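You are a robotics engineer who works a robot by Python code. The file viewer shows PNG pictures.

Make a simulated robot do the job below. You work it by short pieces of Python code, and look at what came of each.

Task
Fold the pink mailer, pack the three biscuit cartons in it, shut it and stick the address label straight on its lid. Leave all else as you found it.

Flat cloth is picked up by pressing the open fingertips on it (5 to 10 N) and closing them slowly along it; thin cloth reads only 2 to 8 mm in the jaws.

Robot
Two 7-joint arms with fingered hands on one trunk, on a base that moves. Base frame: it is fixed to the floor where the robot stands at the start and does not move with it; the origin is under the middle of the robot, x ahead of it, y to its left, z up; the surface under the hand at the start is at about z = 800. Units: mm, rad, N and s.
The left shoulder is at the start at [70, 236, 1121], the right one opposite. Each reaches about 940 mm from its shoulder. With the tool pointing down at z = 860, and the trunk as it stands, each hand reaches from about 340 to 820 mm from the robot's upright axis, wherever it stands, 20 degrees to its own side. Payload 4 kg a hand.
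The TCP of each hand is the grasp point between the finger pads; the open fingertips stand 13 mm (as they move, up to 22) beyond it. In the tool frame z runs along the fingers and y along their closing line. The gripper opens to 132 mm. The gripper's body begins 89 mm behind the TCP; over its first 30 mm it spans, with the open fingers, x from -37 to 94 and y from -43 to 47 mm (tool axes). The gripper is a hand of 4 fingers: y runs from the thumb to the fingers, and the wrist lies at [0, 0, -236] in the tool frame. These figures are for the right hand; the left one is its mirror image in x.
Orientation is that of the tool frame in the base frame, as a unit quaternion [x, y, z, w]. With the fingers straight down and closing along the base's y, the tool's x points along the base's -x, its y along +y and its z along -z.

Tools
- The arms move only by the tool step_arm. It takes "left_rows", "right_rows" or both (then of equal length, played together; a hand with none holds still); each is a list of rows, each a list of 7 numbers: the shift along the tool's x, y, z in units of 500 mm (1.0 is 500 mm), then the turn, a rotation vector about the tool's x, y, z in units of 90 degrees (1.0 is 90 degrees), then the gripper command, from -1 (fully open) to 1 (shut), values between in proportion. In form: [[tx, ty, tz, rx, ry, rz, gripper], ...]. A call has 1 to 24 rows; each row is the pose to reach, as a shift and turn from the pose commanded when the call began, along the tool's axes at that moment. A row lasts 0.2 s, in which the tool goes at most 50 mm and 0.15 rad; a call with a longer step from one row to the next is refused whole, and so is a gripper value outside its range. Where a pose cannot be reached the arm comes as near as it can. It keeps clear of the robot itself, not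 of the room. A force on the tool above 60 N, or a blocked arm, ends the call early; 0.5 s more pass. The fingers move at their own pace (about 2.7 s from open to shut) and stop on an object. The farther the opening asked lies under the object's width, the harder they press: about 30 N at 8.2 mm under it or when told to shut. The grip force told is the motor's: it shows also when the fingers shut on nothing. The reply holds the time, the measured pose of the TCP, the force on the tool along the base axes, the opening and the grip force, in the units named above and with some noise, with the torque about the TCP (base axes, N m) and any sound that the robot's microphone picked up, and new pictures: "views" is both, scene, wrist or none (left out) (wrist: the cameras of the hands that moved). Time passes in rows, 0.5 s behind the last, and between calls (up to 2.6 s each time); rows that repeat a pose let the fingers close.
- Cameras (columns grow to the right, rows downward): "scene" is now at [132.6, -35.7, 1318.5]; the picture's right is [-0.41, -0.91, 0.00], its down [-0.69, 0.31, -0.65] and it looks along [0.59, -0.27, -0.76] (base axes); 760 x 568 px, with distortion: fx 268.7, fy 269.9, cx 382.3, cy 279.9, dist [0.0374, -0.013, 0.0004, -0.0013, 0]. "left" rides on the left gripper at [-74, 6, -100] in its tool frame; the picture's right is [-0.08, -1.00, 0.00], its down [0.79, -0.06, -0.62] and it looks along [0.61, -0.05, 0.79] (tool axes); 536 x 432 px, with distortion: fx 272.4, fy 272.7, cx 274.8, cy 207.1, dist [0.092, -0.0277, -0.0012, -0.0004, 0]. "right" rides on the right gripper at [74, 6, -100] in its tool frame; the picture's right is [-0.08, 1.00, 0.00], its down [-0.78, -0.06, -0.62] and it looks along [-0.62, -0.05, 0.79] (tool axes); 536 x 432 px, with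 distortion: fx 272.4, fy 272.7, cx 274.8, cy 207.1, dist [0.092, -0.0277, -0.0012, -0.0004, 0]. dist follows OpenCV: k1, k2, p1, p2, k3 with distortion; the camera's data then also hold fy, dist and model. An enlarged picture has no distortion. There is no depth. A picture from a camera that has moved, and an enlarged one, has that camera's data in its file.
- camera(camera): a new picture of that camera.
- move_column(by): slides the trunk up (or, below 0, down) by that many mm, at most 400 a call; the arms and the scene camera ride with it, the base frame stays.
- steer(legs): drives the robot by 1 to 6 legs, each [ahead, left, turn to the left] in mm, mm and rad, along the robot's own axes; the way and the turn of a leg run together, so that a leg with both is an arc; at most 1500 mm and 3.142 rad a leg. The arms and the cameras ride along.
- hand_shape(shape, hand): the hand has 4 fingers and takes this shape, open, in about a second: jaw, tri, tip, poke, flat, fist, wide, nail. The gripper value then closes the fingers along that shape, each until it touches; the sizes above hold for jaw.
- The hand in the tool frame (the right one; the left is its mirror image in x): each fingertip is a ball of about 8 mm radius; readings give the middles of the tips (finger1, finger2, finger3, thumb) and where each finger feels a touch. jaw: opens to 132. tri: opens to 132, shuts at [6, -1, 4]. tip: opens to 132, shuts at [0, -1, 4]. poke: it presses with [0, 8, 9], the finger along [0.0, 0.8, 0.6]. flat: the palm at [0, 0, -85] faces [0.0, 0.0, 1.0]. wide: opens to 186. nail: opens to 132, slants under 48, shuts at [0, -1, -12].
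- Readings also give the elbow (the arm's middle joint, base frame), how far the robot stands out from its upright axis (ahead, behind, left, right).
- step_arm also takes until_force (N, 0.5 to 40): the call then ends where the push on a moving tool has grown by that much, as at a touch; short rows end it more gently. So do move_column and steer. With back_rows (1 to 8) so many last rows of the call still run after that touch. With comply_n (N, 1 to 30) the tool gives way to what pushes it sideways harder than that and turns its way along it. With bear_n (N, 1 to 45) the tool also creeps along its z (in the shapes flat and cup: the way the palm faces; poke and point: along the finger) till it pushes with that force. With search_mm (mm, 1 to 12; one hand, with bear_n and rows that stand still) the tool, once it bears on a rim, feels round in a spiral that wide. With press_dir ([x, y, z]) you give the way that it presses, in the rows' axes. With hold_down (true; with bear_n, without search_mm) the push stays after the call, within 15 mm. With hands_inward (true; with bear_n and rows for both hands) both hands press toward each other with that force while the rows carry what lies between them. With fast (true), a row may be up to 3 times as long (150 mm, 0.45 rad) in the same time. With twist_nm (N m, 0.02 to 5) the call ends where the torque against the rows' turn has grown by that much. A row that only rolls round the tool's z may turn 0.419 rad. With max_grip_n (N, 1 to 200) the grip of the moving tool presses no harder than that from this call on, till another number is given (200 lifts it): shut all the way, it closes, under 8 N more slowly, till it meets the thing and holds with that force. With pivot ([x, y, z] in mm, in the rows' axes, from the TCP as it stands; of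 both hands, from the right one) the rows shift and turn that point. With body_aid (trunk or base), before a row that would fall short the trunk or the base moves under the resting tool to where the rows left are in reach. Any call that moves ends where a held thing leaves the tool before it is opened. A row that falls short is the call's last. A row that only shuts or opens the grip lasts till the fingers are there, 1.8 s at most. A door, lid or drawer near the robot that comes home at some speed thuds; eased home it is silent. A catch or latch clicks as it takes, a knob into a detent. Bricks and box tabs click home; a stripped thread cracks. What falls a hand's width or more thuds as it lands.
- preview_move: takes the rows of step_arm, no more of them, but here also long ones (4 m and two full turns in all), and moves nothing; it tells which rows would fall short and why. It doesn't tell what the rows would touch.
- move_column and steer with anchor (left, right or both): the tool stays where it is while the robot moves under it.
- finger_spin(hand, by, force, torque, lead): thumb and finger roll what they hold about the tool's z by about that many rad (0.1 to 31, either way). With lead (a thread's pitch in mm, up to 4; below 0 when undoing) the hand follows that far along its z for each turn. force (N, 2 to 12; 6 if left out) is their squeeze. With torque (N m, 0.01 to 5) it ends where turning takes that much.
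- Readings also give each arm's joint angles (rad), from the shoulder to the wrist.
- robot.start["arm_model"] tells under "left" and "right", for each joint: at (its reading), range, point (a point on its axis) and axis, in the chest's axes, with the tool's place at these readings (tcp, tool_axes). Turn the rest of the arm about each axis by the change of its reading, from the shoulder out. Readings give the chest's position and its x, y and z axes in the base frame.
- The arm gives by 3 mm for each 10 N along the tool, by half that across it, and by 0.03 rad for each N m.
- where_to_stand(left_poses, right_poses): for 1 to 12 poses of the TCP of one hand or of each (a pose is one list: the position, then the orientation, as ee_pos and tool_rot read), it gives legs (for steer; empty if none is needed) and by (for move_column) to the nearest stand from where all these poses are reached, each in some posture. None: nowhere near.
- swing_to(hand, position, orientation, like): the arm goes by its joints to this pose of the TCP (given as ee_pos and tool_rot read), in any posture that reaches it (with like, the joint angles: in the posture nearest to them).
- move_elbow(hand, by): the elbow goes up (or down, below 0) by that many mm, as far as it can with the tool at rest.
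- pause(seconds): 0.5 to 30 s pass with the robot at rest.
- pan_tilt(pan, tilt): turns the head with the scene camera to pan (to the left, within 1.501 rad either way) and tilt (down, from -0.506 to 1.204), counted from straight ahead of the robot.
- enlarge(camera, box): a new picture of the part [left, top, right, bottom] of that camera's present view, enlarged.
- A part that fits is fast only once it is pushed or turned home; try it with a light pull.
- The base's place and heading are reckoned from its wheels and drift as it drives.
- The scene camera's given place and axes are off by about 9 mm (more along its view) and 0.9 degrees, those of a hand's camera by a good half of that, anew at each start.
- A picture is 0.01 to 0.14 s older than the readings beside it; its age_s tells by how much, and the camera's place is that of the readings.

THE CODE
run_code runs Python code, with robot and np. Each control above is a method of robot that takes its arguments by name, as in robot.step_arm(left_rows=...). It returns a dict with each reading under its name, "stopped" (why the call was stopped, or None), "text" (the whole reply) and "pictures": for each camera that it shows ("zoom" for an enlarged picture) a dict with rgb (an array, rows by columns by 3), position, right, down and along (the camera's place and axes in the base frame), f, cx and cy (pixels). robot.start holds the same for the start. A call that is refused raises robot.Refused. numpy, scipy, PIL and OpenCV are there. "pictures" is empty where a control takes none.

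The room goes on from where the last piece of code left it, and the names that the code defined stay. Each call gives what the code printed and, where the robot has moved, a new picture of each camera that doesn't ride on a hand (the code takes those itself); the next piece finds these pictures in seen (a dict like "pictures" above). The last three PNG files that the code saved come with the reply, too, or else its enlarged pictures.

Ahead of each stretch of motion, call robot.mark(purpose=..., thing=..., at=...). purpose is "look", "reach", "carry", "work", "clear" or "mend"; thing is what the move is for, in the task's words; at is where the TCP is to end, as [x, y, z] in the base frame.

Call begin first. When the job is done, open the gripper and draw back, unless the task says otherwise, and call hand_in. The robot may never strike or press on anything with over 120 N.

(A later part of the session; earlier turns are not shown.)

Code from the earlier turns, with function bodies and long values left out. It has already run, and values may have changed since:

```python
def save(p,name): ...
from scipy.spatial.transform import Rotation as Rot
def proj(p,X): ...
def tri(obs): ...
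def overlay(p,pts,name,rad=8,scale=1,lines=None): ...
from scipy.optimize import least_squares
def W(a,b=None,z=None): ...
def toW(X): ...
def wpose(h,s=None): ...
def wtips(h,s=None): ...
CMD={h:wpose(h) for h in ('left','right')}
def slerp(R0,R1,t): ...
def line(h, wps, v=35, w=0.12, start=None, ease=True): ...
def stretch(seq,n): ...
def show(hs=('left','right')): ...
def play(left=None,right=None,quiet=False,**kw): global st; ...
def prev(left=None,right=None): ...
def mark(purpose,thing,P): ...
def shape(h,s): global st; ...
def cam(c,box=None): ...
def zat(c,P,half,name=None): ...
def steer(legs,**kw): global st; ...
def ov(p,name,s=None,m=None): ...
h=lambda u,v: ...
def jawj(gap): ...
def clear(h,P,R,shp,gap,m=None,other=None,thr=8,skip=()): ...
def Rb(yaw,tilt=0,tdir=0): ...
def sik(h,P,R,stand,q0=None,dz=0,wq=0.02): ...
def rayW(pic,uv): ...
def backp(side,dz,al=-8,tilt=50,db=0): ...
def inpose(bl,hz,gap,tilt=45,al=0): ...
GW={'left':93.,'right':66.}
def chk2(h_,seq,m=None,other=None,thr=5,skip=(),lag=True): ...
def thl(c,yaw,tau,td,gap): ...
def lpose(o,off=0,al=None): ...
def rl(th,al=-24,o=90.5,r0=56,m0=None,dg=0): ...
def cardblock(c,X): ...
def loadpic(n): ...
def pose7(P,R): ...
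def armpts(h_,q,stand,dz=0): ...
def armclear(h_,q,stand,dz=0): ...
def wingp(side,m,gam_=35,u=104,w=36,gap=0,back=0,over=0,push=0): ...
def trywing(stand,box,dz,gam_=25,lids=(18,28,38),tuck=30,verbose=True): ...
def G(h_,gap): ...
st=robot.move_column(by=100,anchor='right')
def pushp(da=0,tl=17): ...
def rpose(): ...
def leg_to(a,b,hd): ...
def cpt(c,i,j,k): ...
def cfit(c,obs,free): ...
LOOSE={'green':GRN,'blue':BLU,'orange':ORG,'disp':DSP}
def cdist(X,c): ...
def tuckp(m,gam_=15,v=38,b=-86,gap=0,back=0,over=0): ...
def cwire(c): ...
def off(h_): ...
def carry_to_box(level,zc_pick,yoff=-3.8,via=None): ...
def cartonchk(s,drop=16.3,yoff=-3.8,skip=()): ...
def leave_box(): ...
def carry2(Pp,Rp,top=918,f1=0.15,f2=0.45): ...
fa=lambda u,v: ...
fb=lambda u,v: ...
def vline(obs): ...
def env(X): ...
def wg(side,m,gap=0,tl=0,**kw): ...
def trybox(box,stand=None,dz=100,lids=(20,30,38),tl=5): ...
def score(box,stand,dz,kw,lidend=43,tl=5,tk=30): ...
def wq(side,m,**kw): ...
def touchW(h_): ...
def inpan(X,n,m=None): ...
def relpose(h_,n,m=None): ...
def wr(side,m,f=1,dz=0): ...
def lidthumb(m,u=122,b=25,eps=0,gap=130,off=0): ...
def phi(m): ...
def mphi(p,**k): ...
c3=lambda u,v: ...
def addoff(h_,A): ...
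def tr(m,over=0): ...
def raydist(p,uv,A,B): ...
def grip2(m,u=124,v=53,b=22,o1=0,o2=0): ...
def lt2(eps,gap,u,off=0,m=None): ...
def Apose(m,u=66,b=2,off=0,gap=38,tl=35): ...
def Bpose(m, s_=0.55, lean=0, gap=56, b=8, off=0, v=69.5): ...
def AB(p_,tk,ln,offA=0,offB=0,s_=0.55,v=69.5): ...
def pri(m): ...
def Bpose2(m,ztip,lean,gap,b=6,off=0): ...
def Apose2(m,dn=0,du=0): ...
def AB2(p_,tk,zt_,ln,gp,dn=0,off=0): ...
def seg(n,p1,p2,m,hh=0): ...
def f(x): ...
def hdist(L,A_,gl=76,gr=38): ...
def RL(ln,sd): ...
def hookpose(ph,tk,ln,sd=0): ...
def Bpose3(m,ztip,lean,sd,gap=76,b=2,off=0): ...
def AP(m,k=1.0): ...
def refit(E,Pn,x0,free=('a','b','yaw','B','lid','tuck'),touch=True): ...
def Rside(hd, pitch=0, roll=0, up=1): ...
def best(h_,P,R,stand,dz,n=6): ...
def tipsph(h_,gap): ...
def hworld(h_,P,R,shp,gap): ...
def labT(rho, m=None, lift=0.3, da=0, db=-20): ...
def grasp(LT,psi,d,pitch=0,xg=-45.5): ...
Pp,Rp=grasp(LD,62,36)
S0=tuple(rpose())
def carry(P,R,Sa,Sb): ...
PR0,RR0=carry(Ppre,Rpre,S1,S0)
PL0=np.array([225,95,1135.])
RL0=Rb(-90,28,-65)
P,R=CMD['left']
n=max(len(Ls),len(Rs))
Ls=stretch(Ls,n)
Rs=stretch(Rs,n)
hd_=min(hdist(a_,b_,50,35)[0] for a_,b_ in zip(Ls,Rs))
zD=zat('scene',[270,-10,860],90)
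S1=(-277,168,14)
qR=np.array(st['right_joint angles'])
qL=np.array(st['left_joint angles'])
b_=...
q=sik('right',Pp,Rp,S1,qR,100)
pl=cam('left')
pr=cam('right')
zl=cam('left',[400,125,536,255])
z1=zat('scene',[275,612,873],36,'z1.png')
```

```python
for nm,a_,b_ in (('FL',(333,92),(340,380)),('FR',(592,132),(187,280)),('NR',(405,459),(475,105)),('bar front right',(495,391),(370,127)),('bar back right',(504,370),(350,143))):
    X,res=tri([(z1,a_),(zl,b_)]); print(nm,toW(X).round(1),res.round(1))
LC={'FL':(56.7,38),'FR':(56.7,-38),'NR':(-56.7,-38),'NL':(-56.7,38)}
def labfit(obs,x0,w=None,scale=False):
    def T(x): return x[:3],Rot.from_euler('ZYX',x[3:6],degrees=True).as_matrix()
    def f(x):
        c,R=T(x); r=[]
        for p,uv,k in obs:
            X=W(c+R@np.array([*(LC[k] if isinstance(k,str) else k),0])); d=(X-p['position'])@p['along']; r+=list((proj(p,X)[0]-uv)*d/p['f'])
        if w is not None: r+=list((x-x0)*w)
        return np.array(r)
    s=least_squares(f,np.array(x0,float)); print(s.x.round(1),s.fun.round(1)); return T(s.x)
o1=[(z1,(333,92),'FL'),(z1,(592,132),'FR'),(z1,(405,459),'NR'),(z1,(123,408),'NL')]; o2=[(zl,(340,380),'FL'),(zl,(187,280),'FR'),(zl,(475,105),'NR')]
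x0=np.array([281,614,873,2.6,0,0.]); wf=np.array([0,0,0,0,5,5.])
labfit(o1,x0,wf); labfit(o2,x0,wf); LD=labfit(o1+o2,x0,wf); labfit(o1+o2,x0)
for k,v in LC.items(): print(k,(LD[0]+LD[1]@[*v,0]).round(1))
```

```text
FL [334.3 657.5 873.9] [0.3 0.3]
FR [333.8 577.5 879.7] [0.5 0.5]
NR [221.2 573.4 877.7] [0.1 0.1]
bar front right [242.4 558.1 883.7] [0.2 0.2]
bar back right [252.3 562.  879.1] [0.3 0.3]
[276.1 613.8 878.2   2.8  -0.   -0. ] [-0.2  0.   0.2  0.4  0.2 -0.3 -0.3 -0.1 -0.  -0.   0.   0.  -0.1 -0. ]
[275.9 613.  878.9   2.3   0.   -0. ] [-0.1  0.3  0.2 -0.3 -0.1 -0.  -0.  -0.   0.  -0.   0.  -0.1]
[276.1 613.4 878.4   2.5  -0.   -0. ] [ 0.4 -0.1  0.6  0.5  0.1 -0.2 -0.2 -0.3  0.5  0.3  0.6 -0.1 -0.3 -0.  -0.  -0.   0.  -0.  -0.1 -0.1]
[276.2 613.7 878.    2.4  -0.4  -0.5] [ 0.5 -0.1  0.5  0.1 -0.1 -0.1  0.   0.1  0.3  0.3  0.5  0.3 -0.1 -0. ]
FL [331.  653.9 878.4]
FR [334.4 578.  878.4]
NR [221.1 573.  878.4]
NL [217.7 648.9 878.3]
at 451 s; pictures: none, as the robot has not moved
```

```python
LOOSE['disp'].update(a=305,b=613.5,H=78); LOOSE.pop('stack',None)
PSI=65; PIT=2
Pp,Rp=grasp(LD,PSI,36,PIT,xg=-47); print(Pp,clear('right',Pp,Rp,'tip',24,thr=25))
Pq=Pp-42*Rp[:,2]
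mark('reach','address label',Pp)
shape('right','tip'); GW['right']=66
P,R=CMD['right']; g=G('right',24)
Rs=line('right',[(P+[-10,70,-8],slerp(R,Rp,0.5),g),(Pq+[8,-55,25],Rp,g),(Pq,Rp,g)],v=22,w=0.1); Rs=[(p_,r_,g) for p_,r_,_ in Rs]; print(len(Rs))
gp=132; q=np.array(st['right_joint angles']); S1=tuple(rpose())
for p_,r_,g_ in Rs:
    gp=max(24,gp-9.5); q=sik('right',p_,r_,S1,q,100,wq=0.3)[0]
    print(p_.round(),round(gp),clear('right',p_,r_,'tip',gp,thr=25),armclear('right',q,S1,100))
prev(None,Rs)
```

```text
[227.5 605.2 879.5] {'table:th1': 17.8, 'table:th2': 22.8, 'disp:ftip': 22.6, 'disp:th0': 18.4, 'disp:th1': 23.3, 'disp:thtip': 14.8}
14
[279. 362. 974.] 122 {} [232. 113.  90.]
[277. 377. 973.] 113 {} [215. 103.  85.]
[274. 394. 971.] 104 {} [199.  92.  79.]
[272. 412. 969.] 94 {} [186.  81.  74.]
[265. 428. 961.] 84 {} [170.  71.  68.]
[256. 444. 950.] 75 {} [155.  62.  63.]
[247. 461. 940.] 66 {} [140.  54.  57.]
[238. 477. 929.] 56 {} [127.  47.  52.]
[229. 493. 918.] 46 {} [115.  43.  48.]
[221. 508. 908.] 37 {} [106.  41.  46.]
[218. 524. 900.] 28 {} [98. 39. 47.]
[215. 539. 893.] 24 {} [93. 39. 48.]
[213. 553. 887.] 24 {} [88. 36. 47.]
[211. 566. 881.] 24 {'table:th1': 19.3, 'table:th2': 24.2} [85. 34. 41.]
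every row is in reach
right fingertips at the last pose, as now bent (base frame): [[767.0, 62.0, 981.0], [794.0, 57.0, 953.0], [801.0, 31.0, 981.0], [790.0, 52.0, 807.0]]
at 451 s; pictures: scene
```

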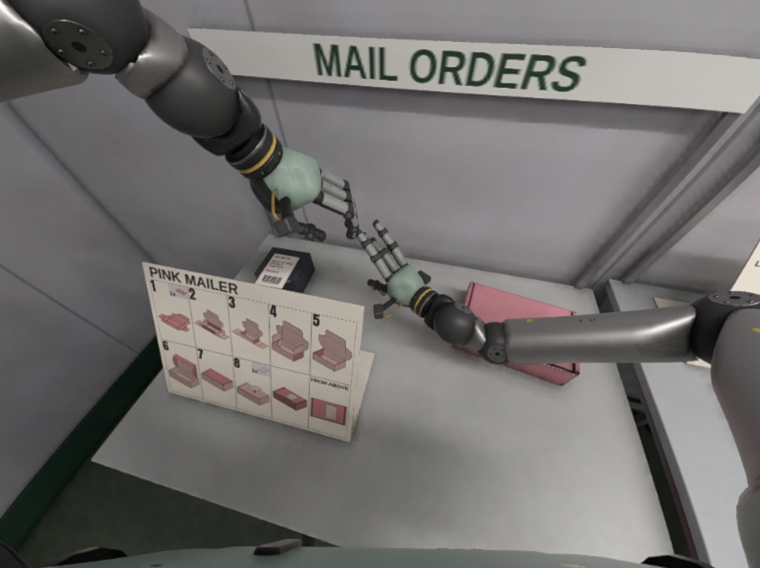

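```python
Pq=Pp-56*Rp[:,2]; P,R=CMD['right']
Rs=line('right',[(P+[-10,65,-6],slerp(R,Rp,0.5),g),(Pq+[10,-45,24],Rp,g),(Pq,Rp,g)],v=19,w=0.1); Rs=[(p_,r_,g) for p_,r_,_ in Rs]; print(len(Rs))
r=play(None,Rs); q=np.array(st['right_joint angles']); print(toW(st['right_elbow']),armclear('right',q,tuple(rpose()),100)); print(st['right_fingertips'])
def labwire(T): 
    c,R=T; return [np.array([W(c+R@[*LC[k],0]) for k in ('FL','FR','NR','NL','FL')])]
pr=cam('right'); overlay(pr,None,'pr.png',scale=2,lines=labwire(LD)); pl=cam('left'); overlay(pl,None,'pl.png',scale=2,lines=labwire(LD))
```

```text
16
  >> right joints allow a turn about the tool's z of: [2.967, -4.538]
right P [203.7 555.1 881.7] err [-2.4  1.5  0.2] rerr 0.4 F [ 0.2  0.7 -0.7] gap 23.8 gf 0.1 q [1.005, 0.12, -1.969, 1.407, 0.681, -0.314, 1.075]
    tips [[180.7, 558.8, 980.9], [205.6, 560.7, 901.3], [223.8, 542.2, 981.0], [205.2, 557.5, 859.8]]
[ 130.7   14.3 1029. ] [164.  33.  43.]
[[22.7, 98.9, -9.4], [0.4, 19.8, 5.1], [-23.4, 99.0, -8.3], [-0.4, -21.8, 3.7]]
at 456 s; pictures: scene, pr.png, pl.png
```

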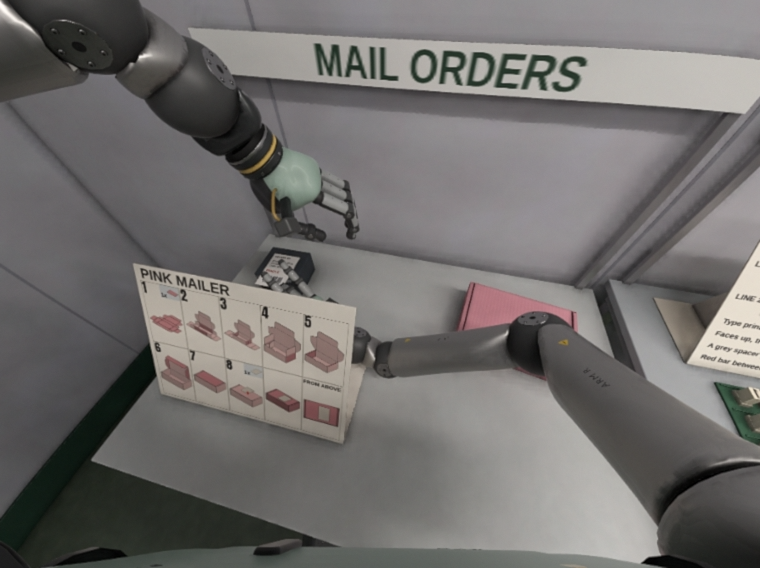

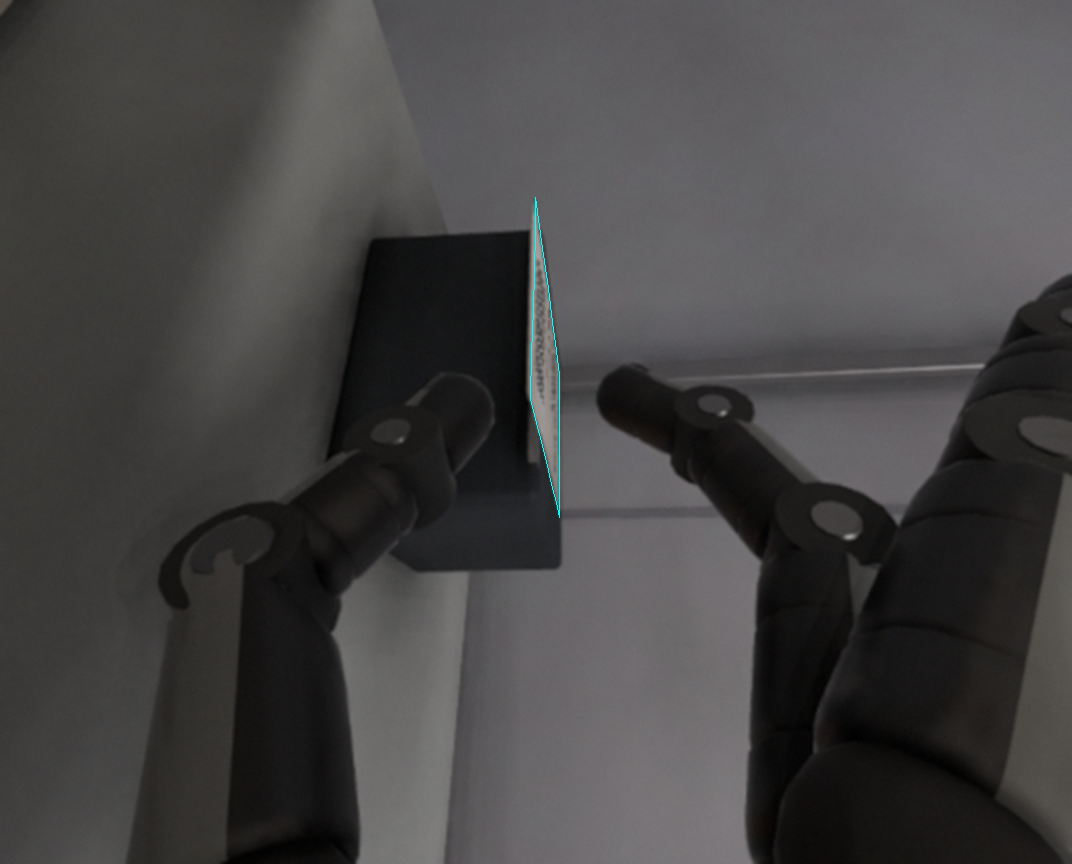

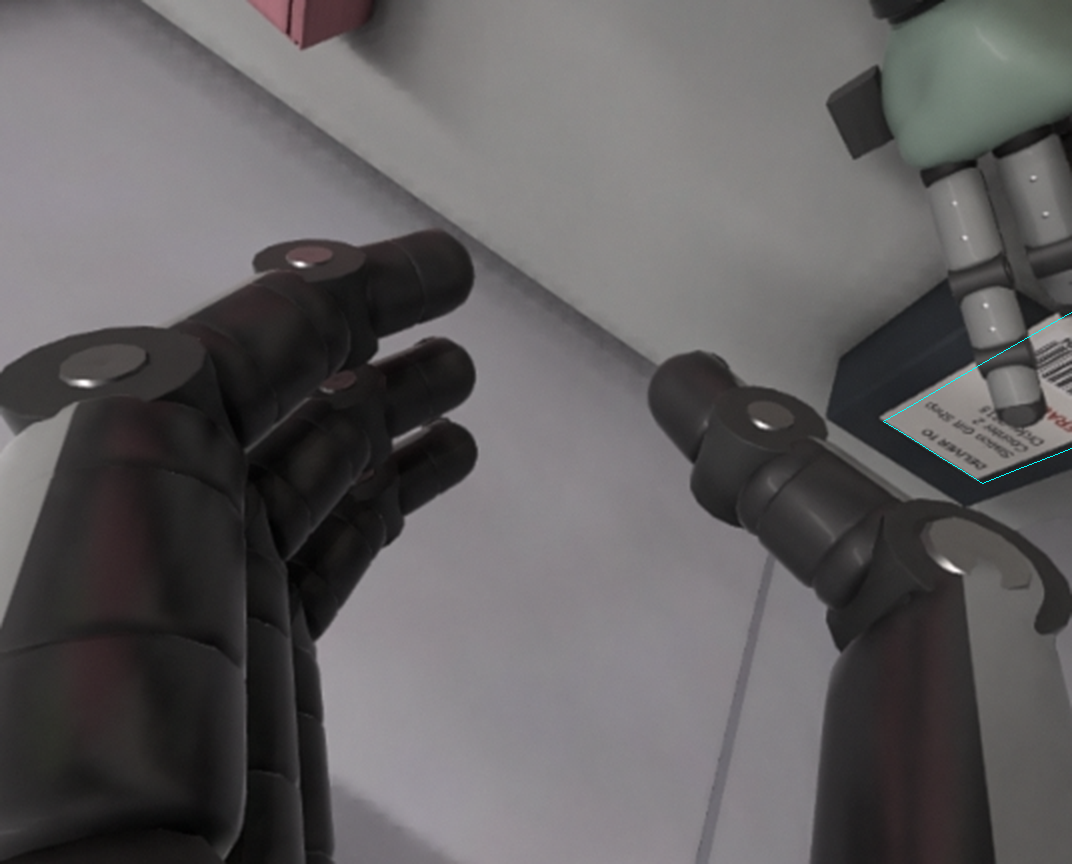

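```python
zr=cam('right',[175,90,395,268]); overlay(zr,np.array([W(x) for x in wtips('right')[[1,3]]]),'zr.png',scale=2,lines=labwire(LD))
```

```text
at 456 s; pictures: zr.png
```

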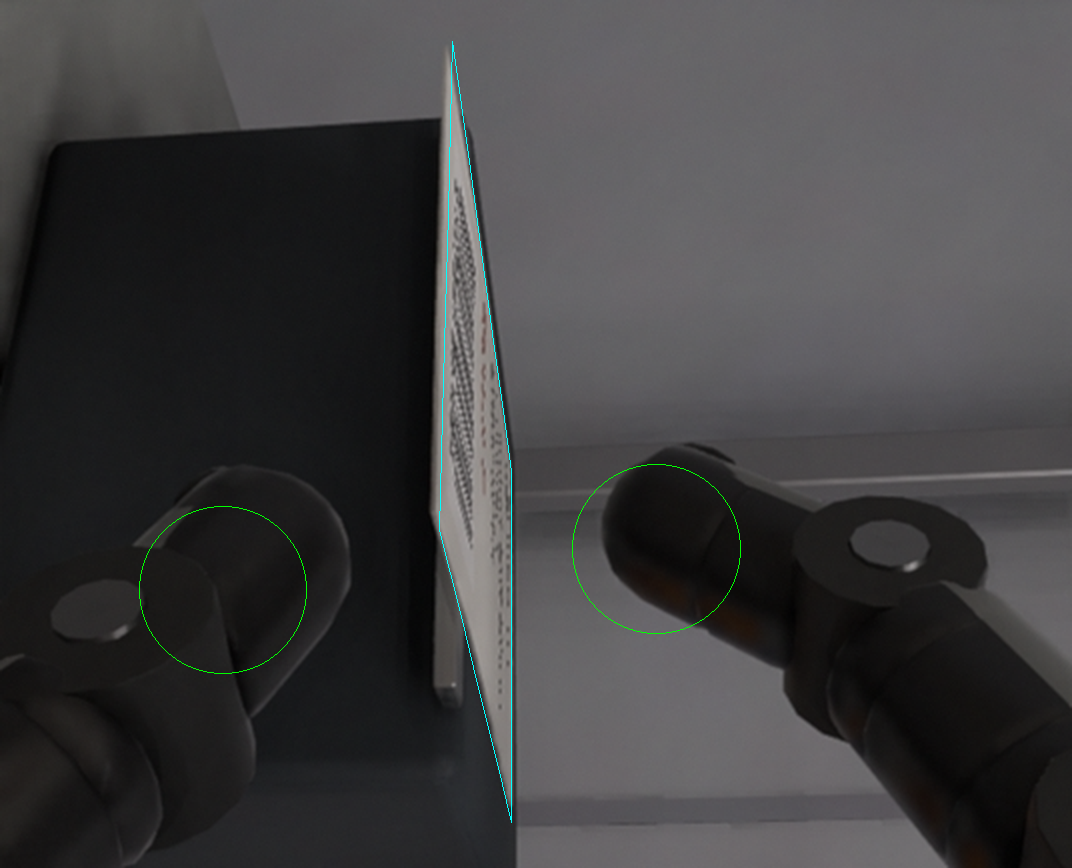

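```python
Pg=Pp+np.array([2.6,-1.5,-3.2])
Rs=line('right',[(Pg-38*Rp[:,2],Rp),(Pg,Rp)],v=12)
r=play(None,Rs)
zr=cam('right',[175,90,395,268]); overlay(zr,np.array([W(x) for x in wtips('right')[[1,3]]]),'zr.png',scale=2,lines=labwire(LD))
z1=zat('scene',[265,612,878],36); overlay(z1,np.array([W(x) for x in wtips('right')[[1,3]]]),'z1.png',scale=1.5,lines=labwire(LD))
print((wtips('right')[[1,3]]-LD[0])@LD[1])
```

```text
>> right joints allow a turn about the tool's z of: [2.618, -4.712]
right P [228.3 604.  875.7] err [-1.8  0.3 -0.6] rerr 0.3 F [ 0.3  0.3 -0.4] gap 23.7 gf 0.0 q [0.991, -0.024, -1.925, 1.152, 0.604, -0.237, 1.169]
    tips [[205.4, 607.6, 974.9], [230.2, 609.6, 895.3], [248.6, 591.1, 974.4], [229.6, 606.5, 853.8]]
[[-46.   -1.8  16.9]
 [-46.7  -4.9 -24.6]]
at 457 s; pictures: scene, zr.png, z1.png
```

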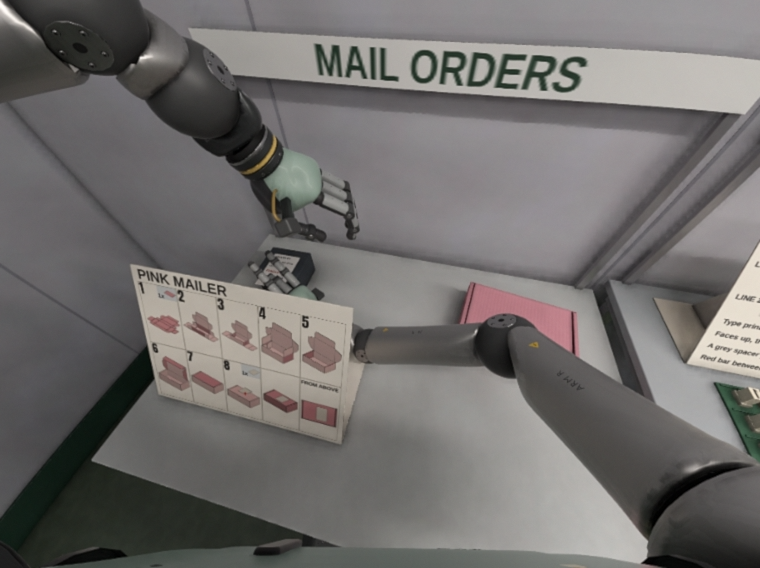

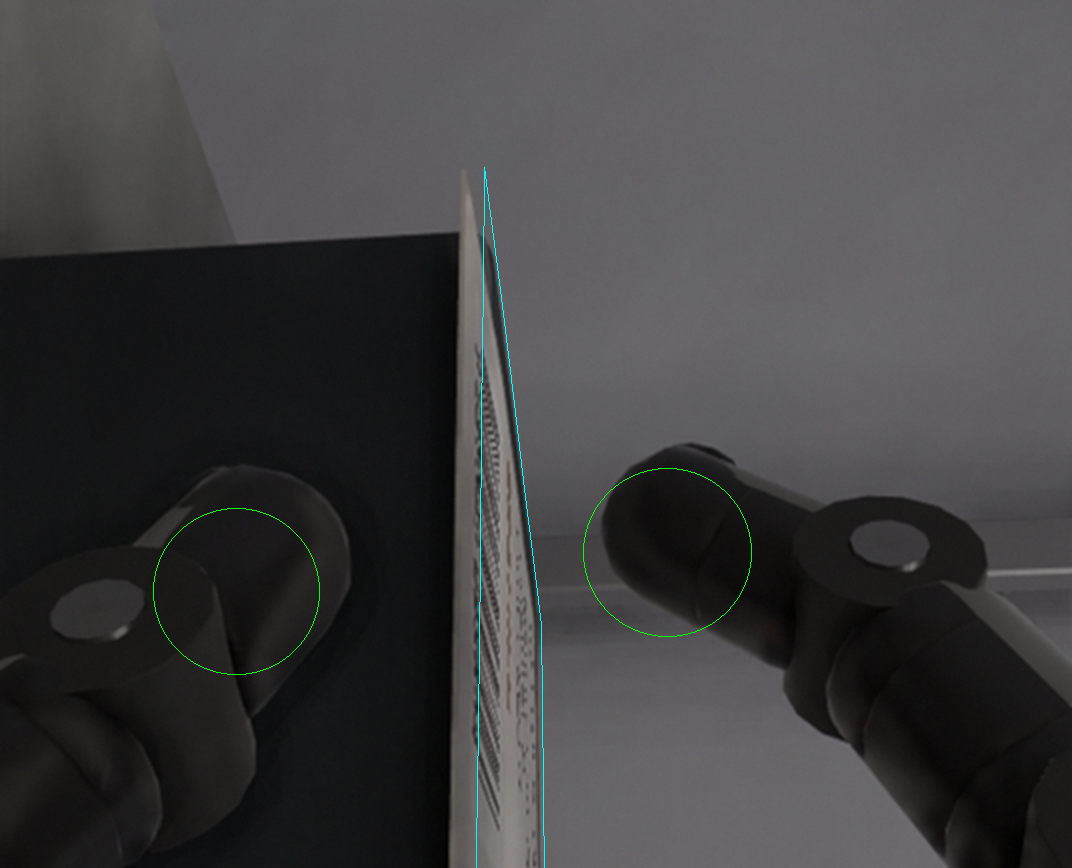

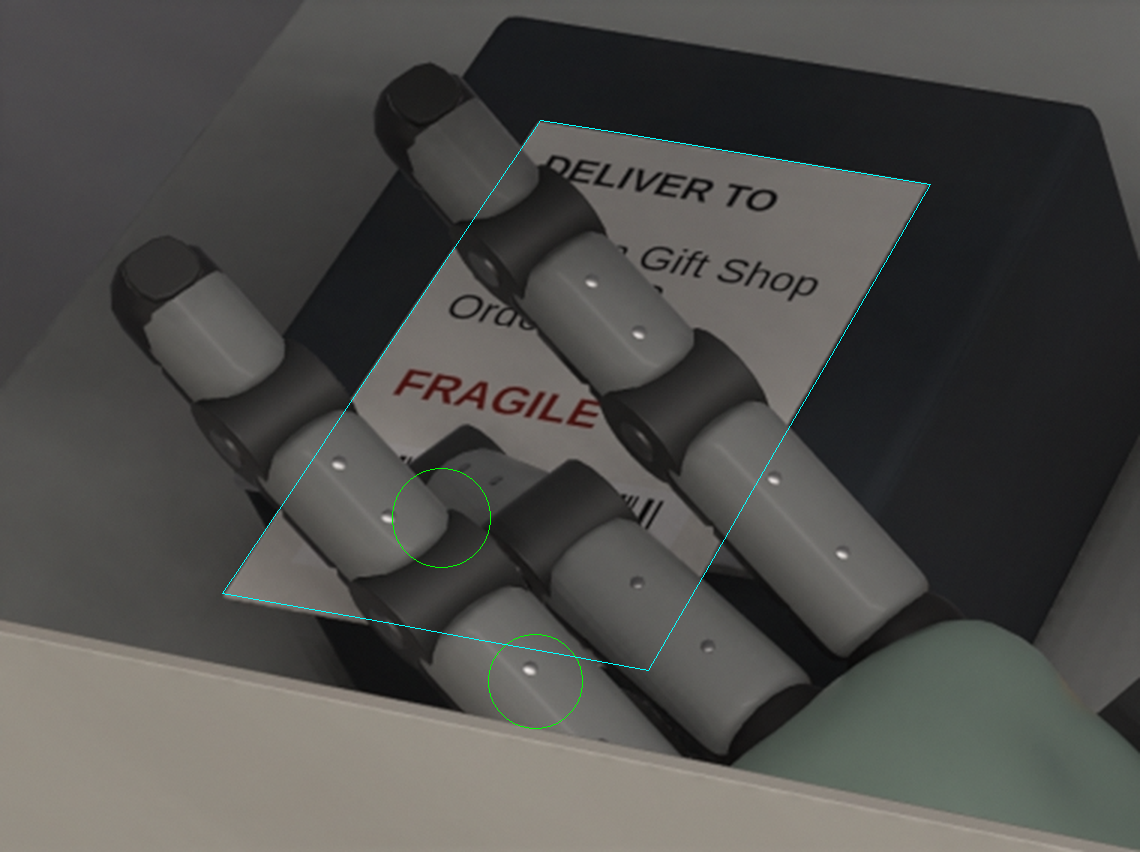

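```python
pr2=cam('right'); overlay(pr2,np.array([W(x) for x in wtips('right')[[1,3]]]),'pr.png',scale=2,lines=labwire(LD))
zl=cam('left',[400,110,536,240]); overlay(zl,np.array([W(x) for x in wtips('right')[[0,1,2,3]]]),'zl.png',scale=2,lines=labwire(LD))
```

```text
at 457 s; pictures: pr.png, zl.png
```

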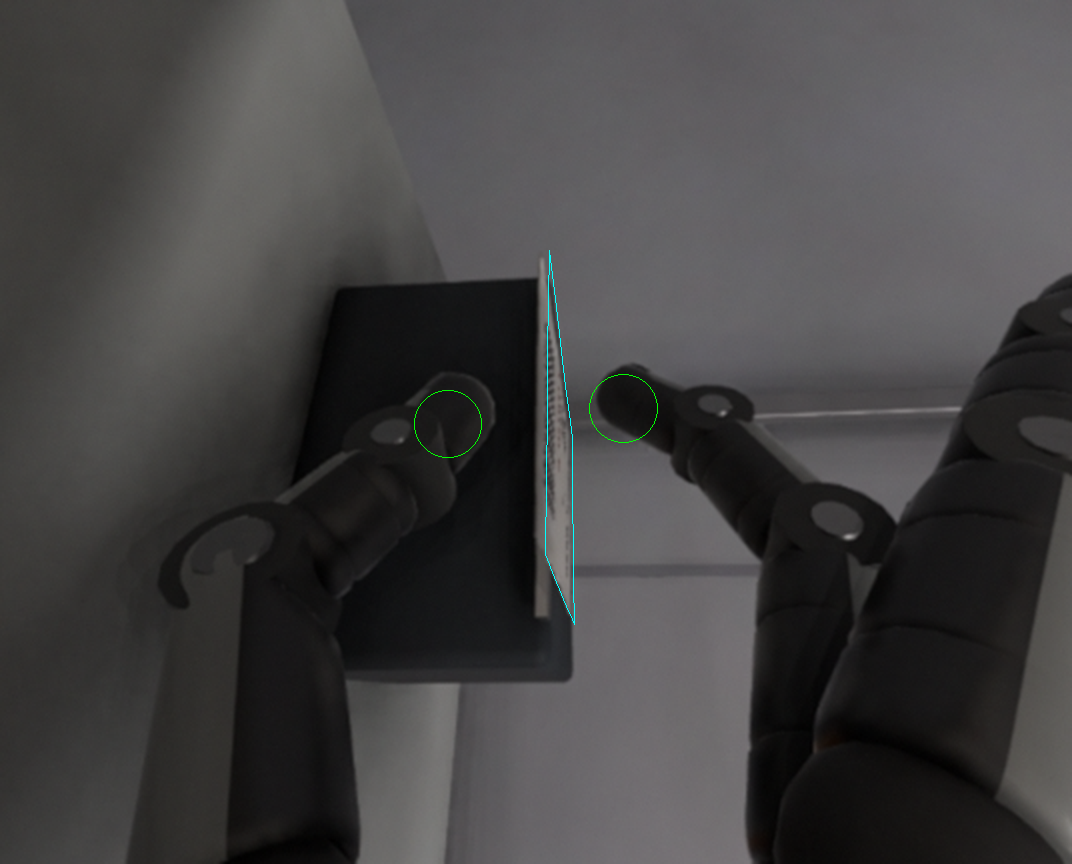

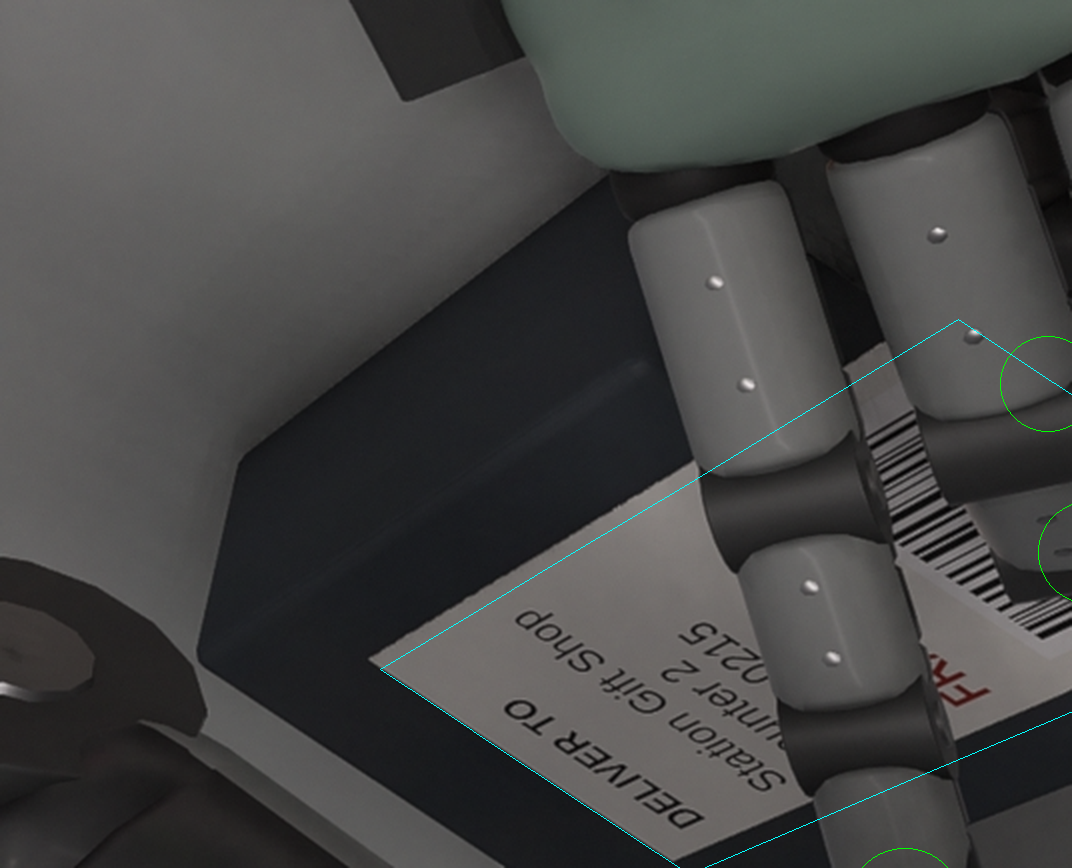

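```python
zr2=cam('right',[215,250,335,347]); overlay(zr2,None,'zr.png',scale=2,lines=labwire(LD))
print('NL',[ (toW(X).round(1),r_) for X,r_ in [tri([(pr,h(535.5,198)),(pr2,h(541.5,256))])]],(LD[0]+LD[1]@[*LC['NL'],0]).round(1))
print('bar end',[ (toW(X).round(1),r_) for X,r_ in [tri([(pr,h(529,461)),(pr2,h(535,615))])]])
print('disp FL top',[ (toW(X).round(1),r_) for X,r_ in [tri([(pr,h(527,231)),(pr2,h(537,279))])]])
```

```text
NL [(array([210. , 639.3, 878.4]), array([1., 1.]))] [217.7 648.9 878.3]
bar end [(array([247.4, 566.7, 874.3]), array([0.6, 0.6]))]
disp FL top [(array([251.8, 672.1, 870.7]), array([0.3, 0.3]))]
at 457 s; pictures: zr.png
```

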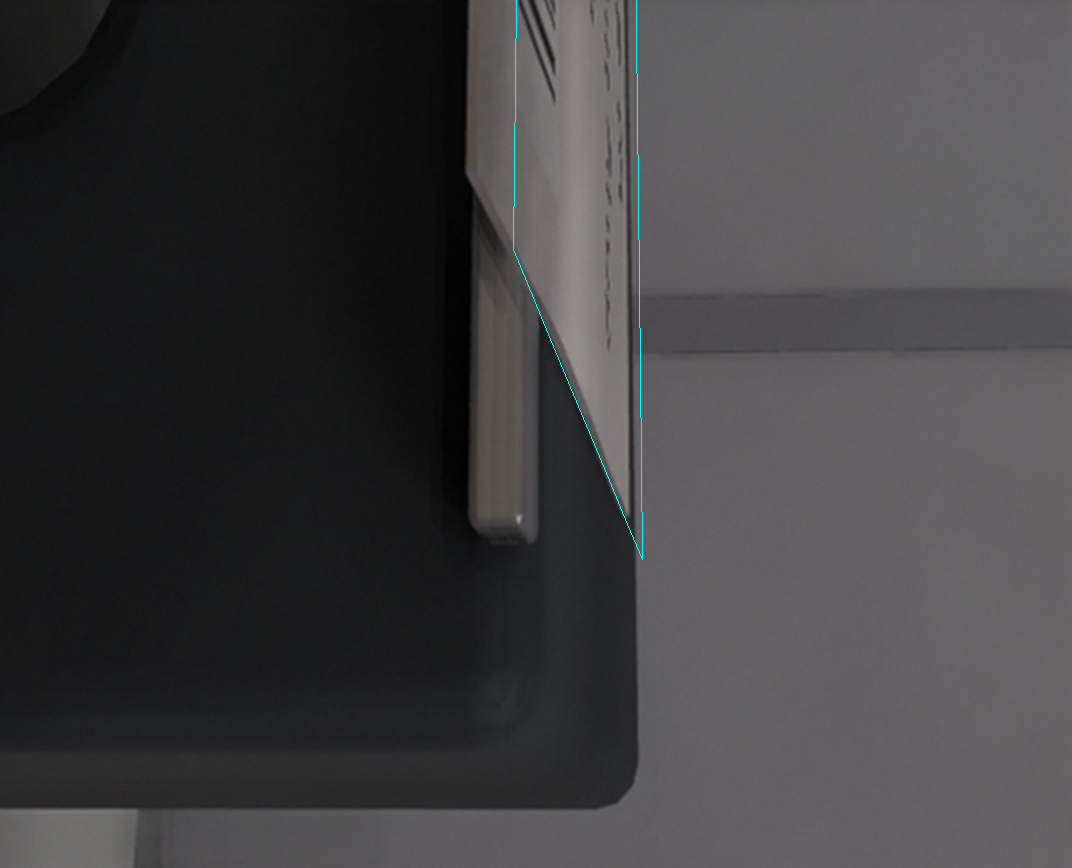

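```python
P,R=wpose('right'); J=jawj(24)
pts=[P+R@np.array([x,*J[k]]) for k in (0,1,2) for x in (-9,9)]+list(wtips('right')[[0,2]])
overlay(z1,np.array([W(x) for x in pts]),'z1.png',scale=1.5,rad=3,lines=labwire(LD)); overlay(zl,np.array([W(x) for x in pts]),'zl.png',scale=2,rad=3,lines=labwire(LD))
```

```text
at 457 s; pictures: z1.png, zl.png
```

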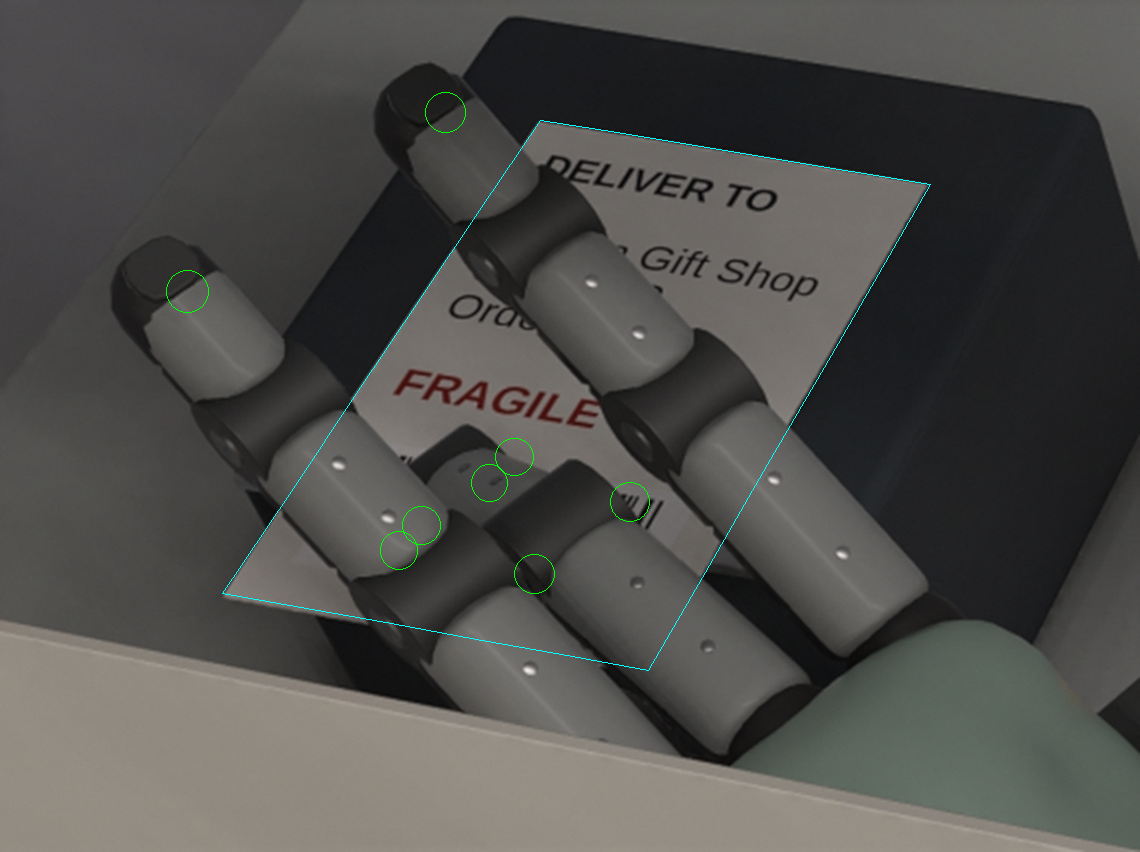

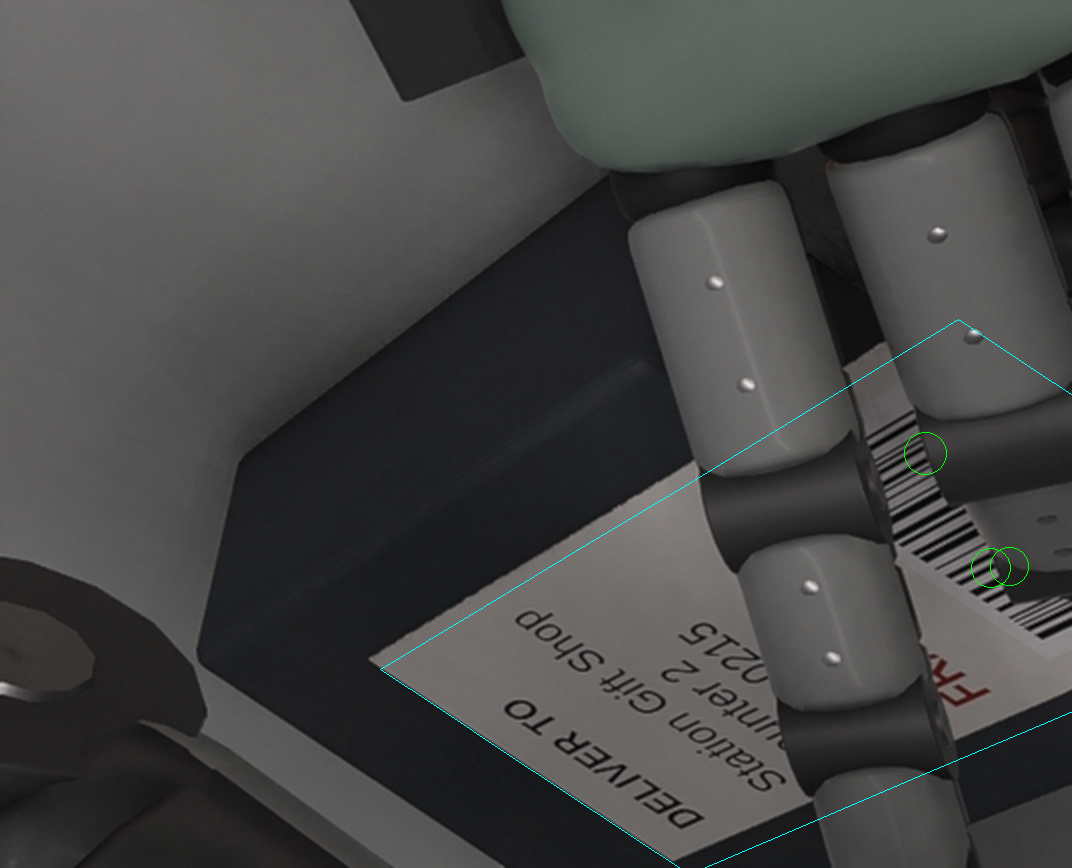

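```python
P,R=CMD['right']
r=play(None,[(P,R,1.0)]*3,max_grip_n=25); print(st.get('right_touch'),st['right_fingertips'])
zr=cam('right',[150,110,400,312]); overlay(zr,None,'zr.png',scale=2,lines=labwire(LD))
z1=zat('scene',[265,612,878],36); overlay(z1,None,'z1.png',scale=1,lines=labwire(LD))
```

```text
>> left_mean force: [-0.12, 0.08, -0.13] | right_mean force: [0.29, 0.46, -0.17] | right_touch: [-, [0.4, -0.3, 5.3], -, [0.3, 0.2, 1.9]] | right joints allow a turn about the tool's z of: [2.618, -4.712]
right P [229.6 605.5 876.5] err [-0.5  1.8  0.2] rerr 0.3 F [0.1 2.  0.3] gap 0.0 gf 25.0 q [0.991, -0.028, -1.923, 1.147, 0.602, -0.234, 1.171]
    tips [[209.3, 615.6, 966.5], [230.8, 609.7, 881.3], [252.3, 598.3, 964.4], [230.5, 607.8, 869.1]]
[None, [0.4, -0.3, 5.3], None, [0.3, 0.2, 1.9]] [[22.8, 89.9, -2.1], [0.5, 5.0, 4.1], [-23.5, 88.0, -1.6], [0.0, -7.3, 2.8]]
at 459 s; pictures: scene, zr.png, z1.png
```

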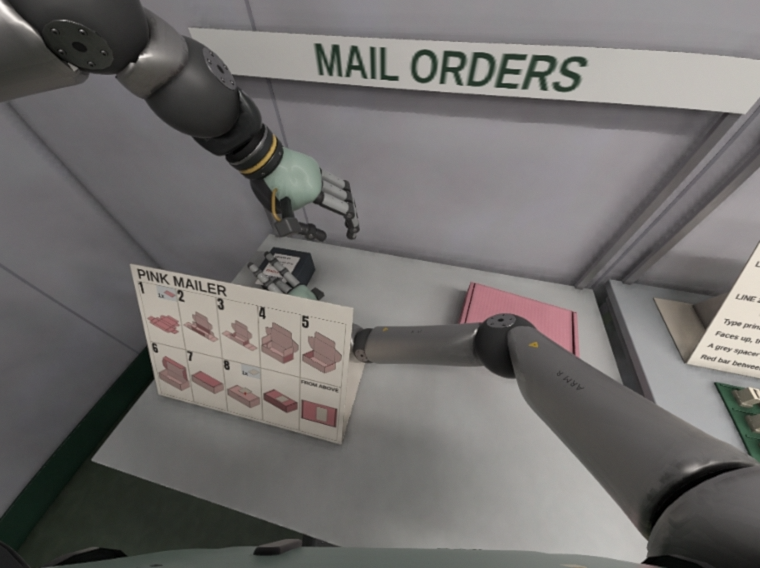

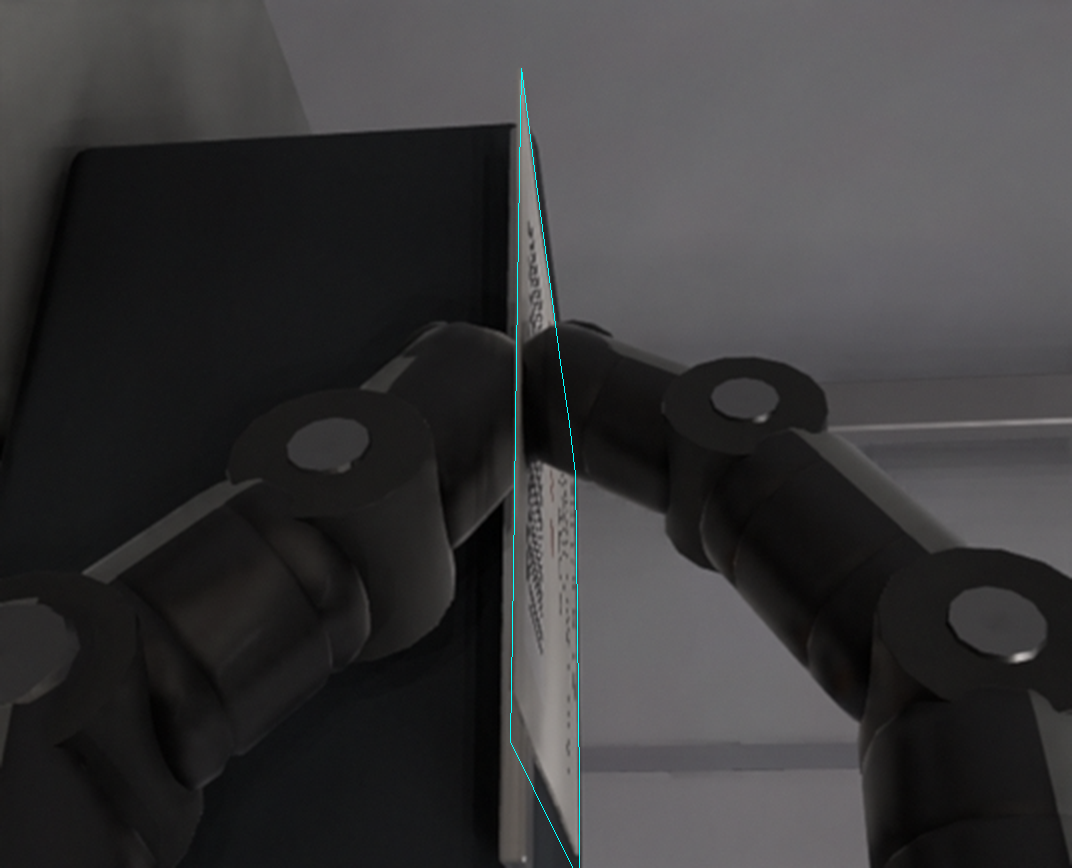

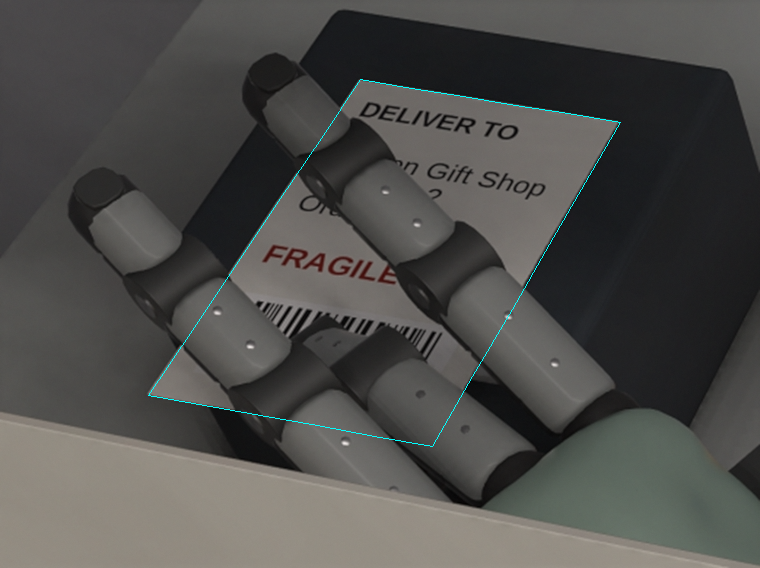

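```python
P0,R0=CMD['right']; ay=LD[1][:,1]; ax_=LD[1][:,0]
Pw,Rw=wpose('right'); GT=(Rw.T@(LD[0]+[0,0,-2.5]-Pw),Rw.T@LD[1])   # label in the tool frame, as gripped
def peel(da,dz,rho):
    Q=Rot.from_rotvec(ay*np.radians(rho)).as_matrix(); R=Q@R0; c=P0+R0@[0,-1,3.5]
    return c+ax_*da+[0,0,dz]-R@[0,-1,3.5],R,1.0
Rs=[peel(0.5*k,4*k,2*k) for k in range(1,6)]
mark('work','address label',peel(25,70,18)[0])
r=play(None,Rs,until_force=8); print(st.get('right_touch'))
zr=cam('right',[120,80,420,322]); overlay(zr,None,'zr.png',scale=2,lines=labwire(LD))
z1=zat('scene',[265,612,878],36); overlay(z1,None,'z1.png',scale=1,lines=labwire(LD))
```

```text
>> right_touch: [-, [0.0, -0.3, 3.9], -, [-0.3, -0.5, 2.9]] | right joints allow a turn about the tool's z of: [2.618, -5.061]
right P [232.9 604.7 895.5] err [ 0.1  0.8 -1.1] rerr 0.4 F [-1.3  3.4  0.2] gap 0.0 gf 25.0 q [1.026, 0.028, -1.826, 1.271, 0.442, -0.298, 1.302]
    tips [[227.8, 617.6, 985.1], [235.0, 608.9, 900.0], [270.7, 601.3, 973.2], [232.6, 606.9, 888.0]]
[None, [0.0, -0.3, 3.9], None, [-0.3, -0.5, 2.9]]
at 461 s; pictures: scene, zr.png, z1.png
```

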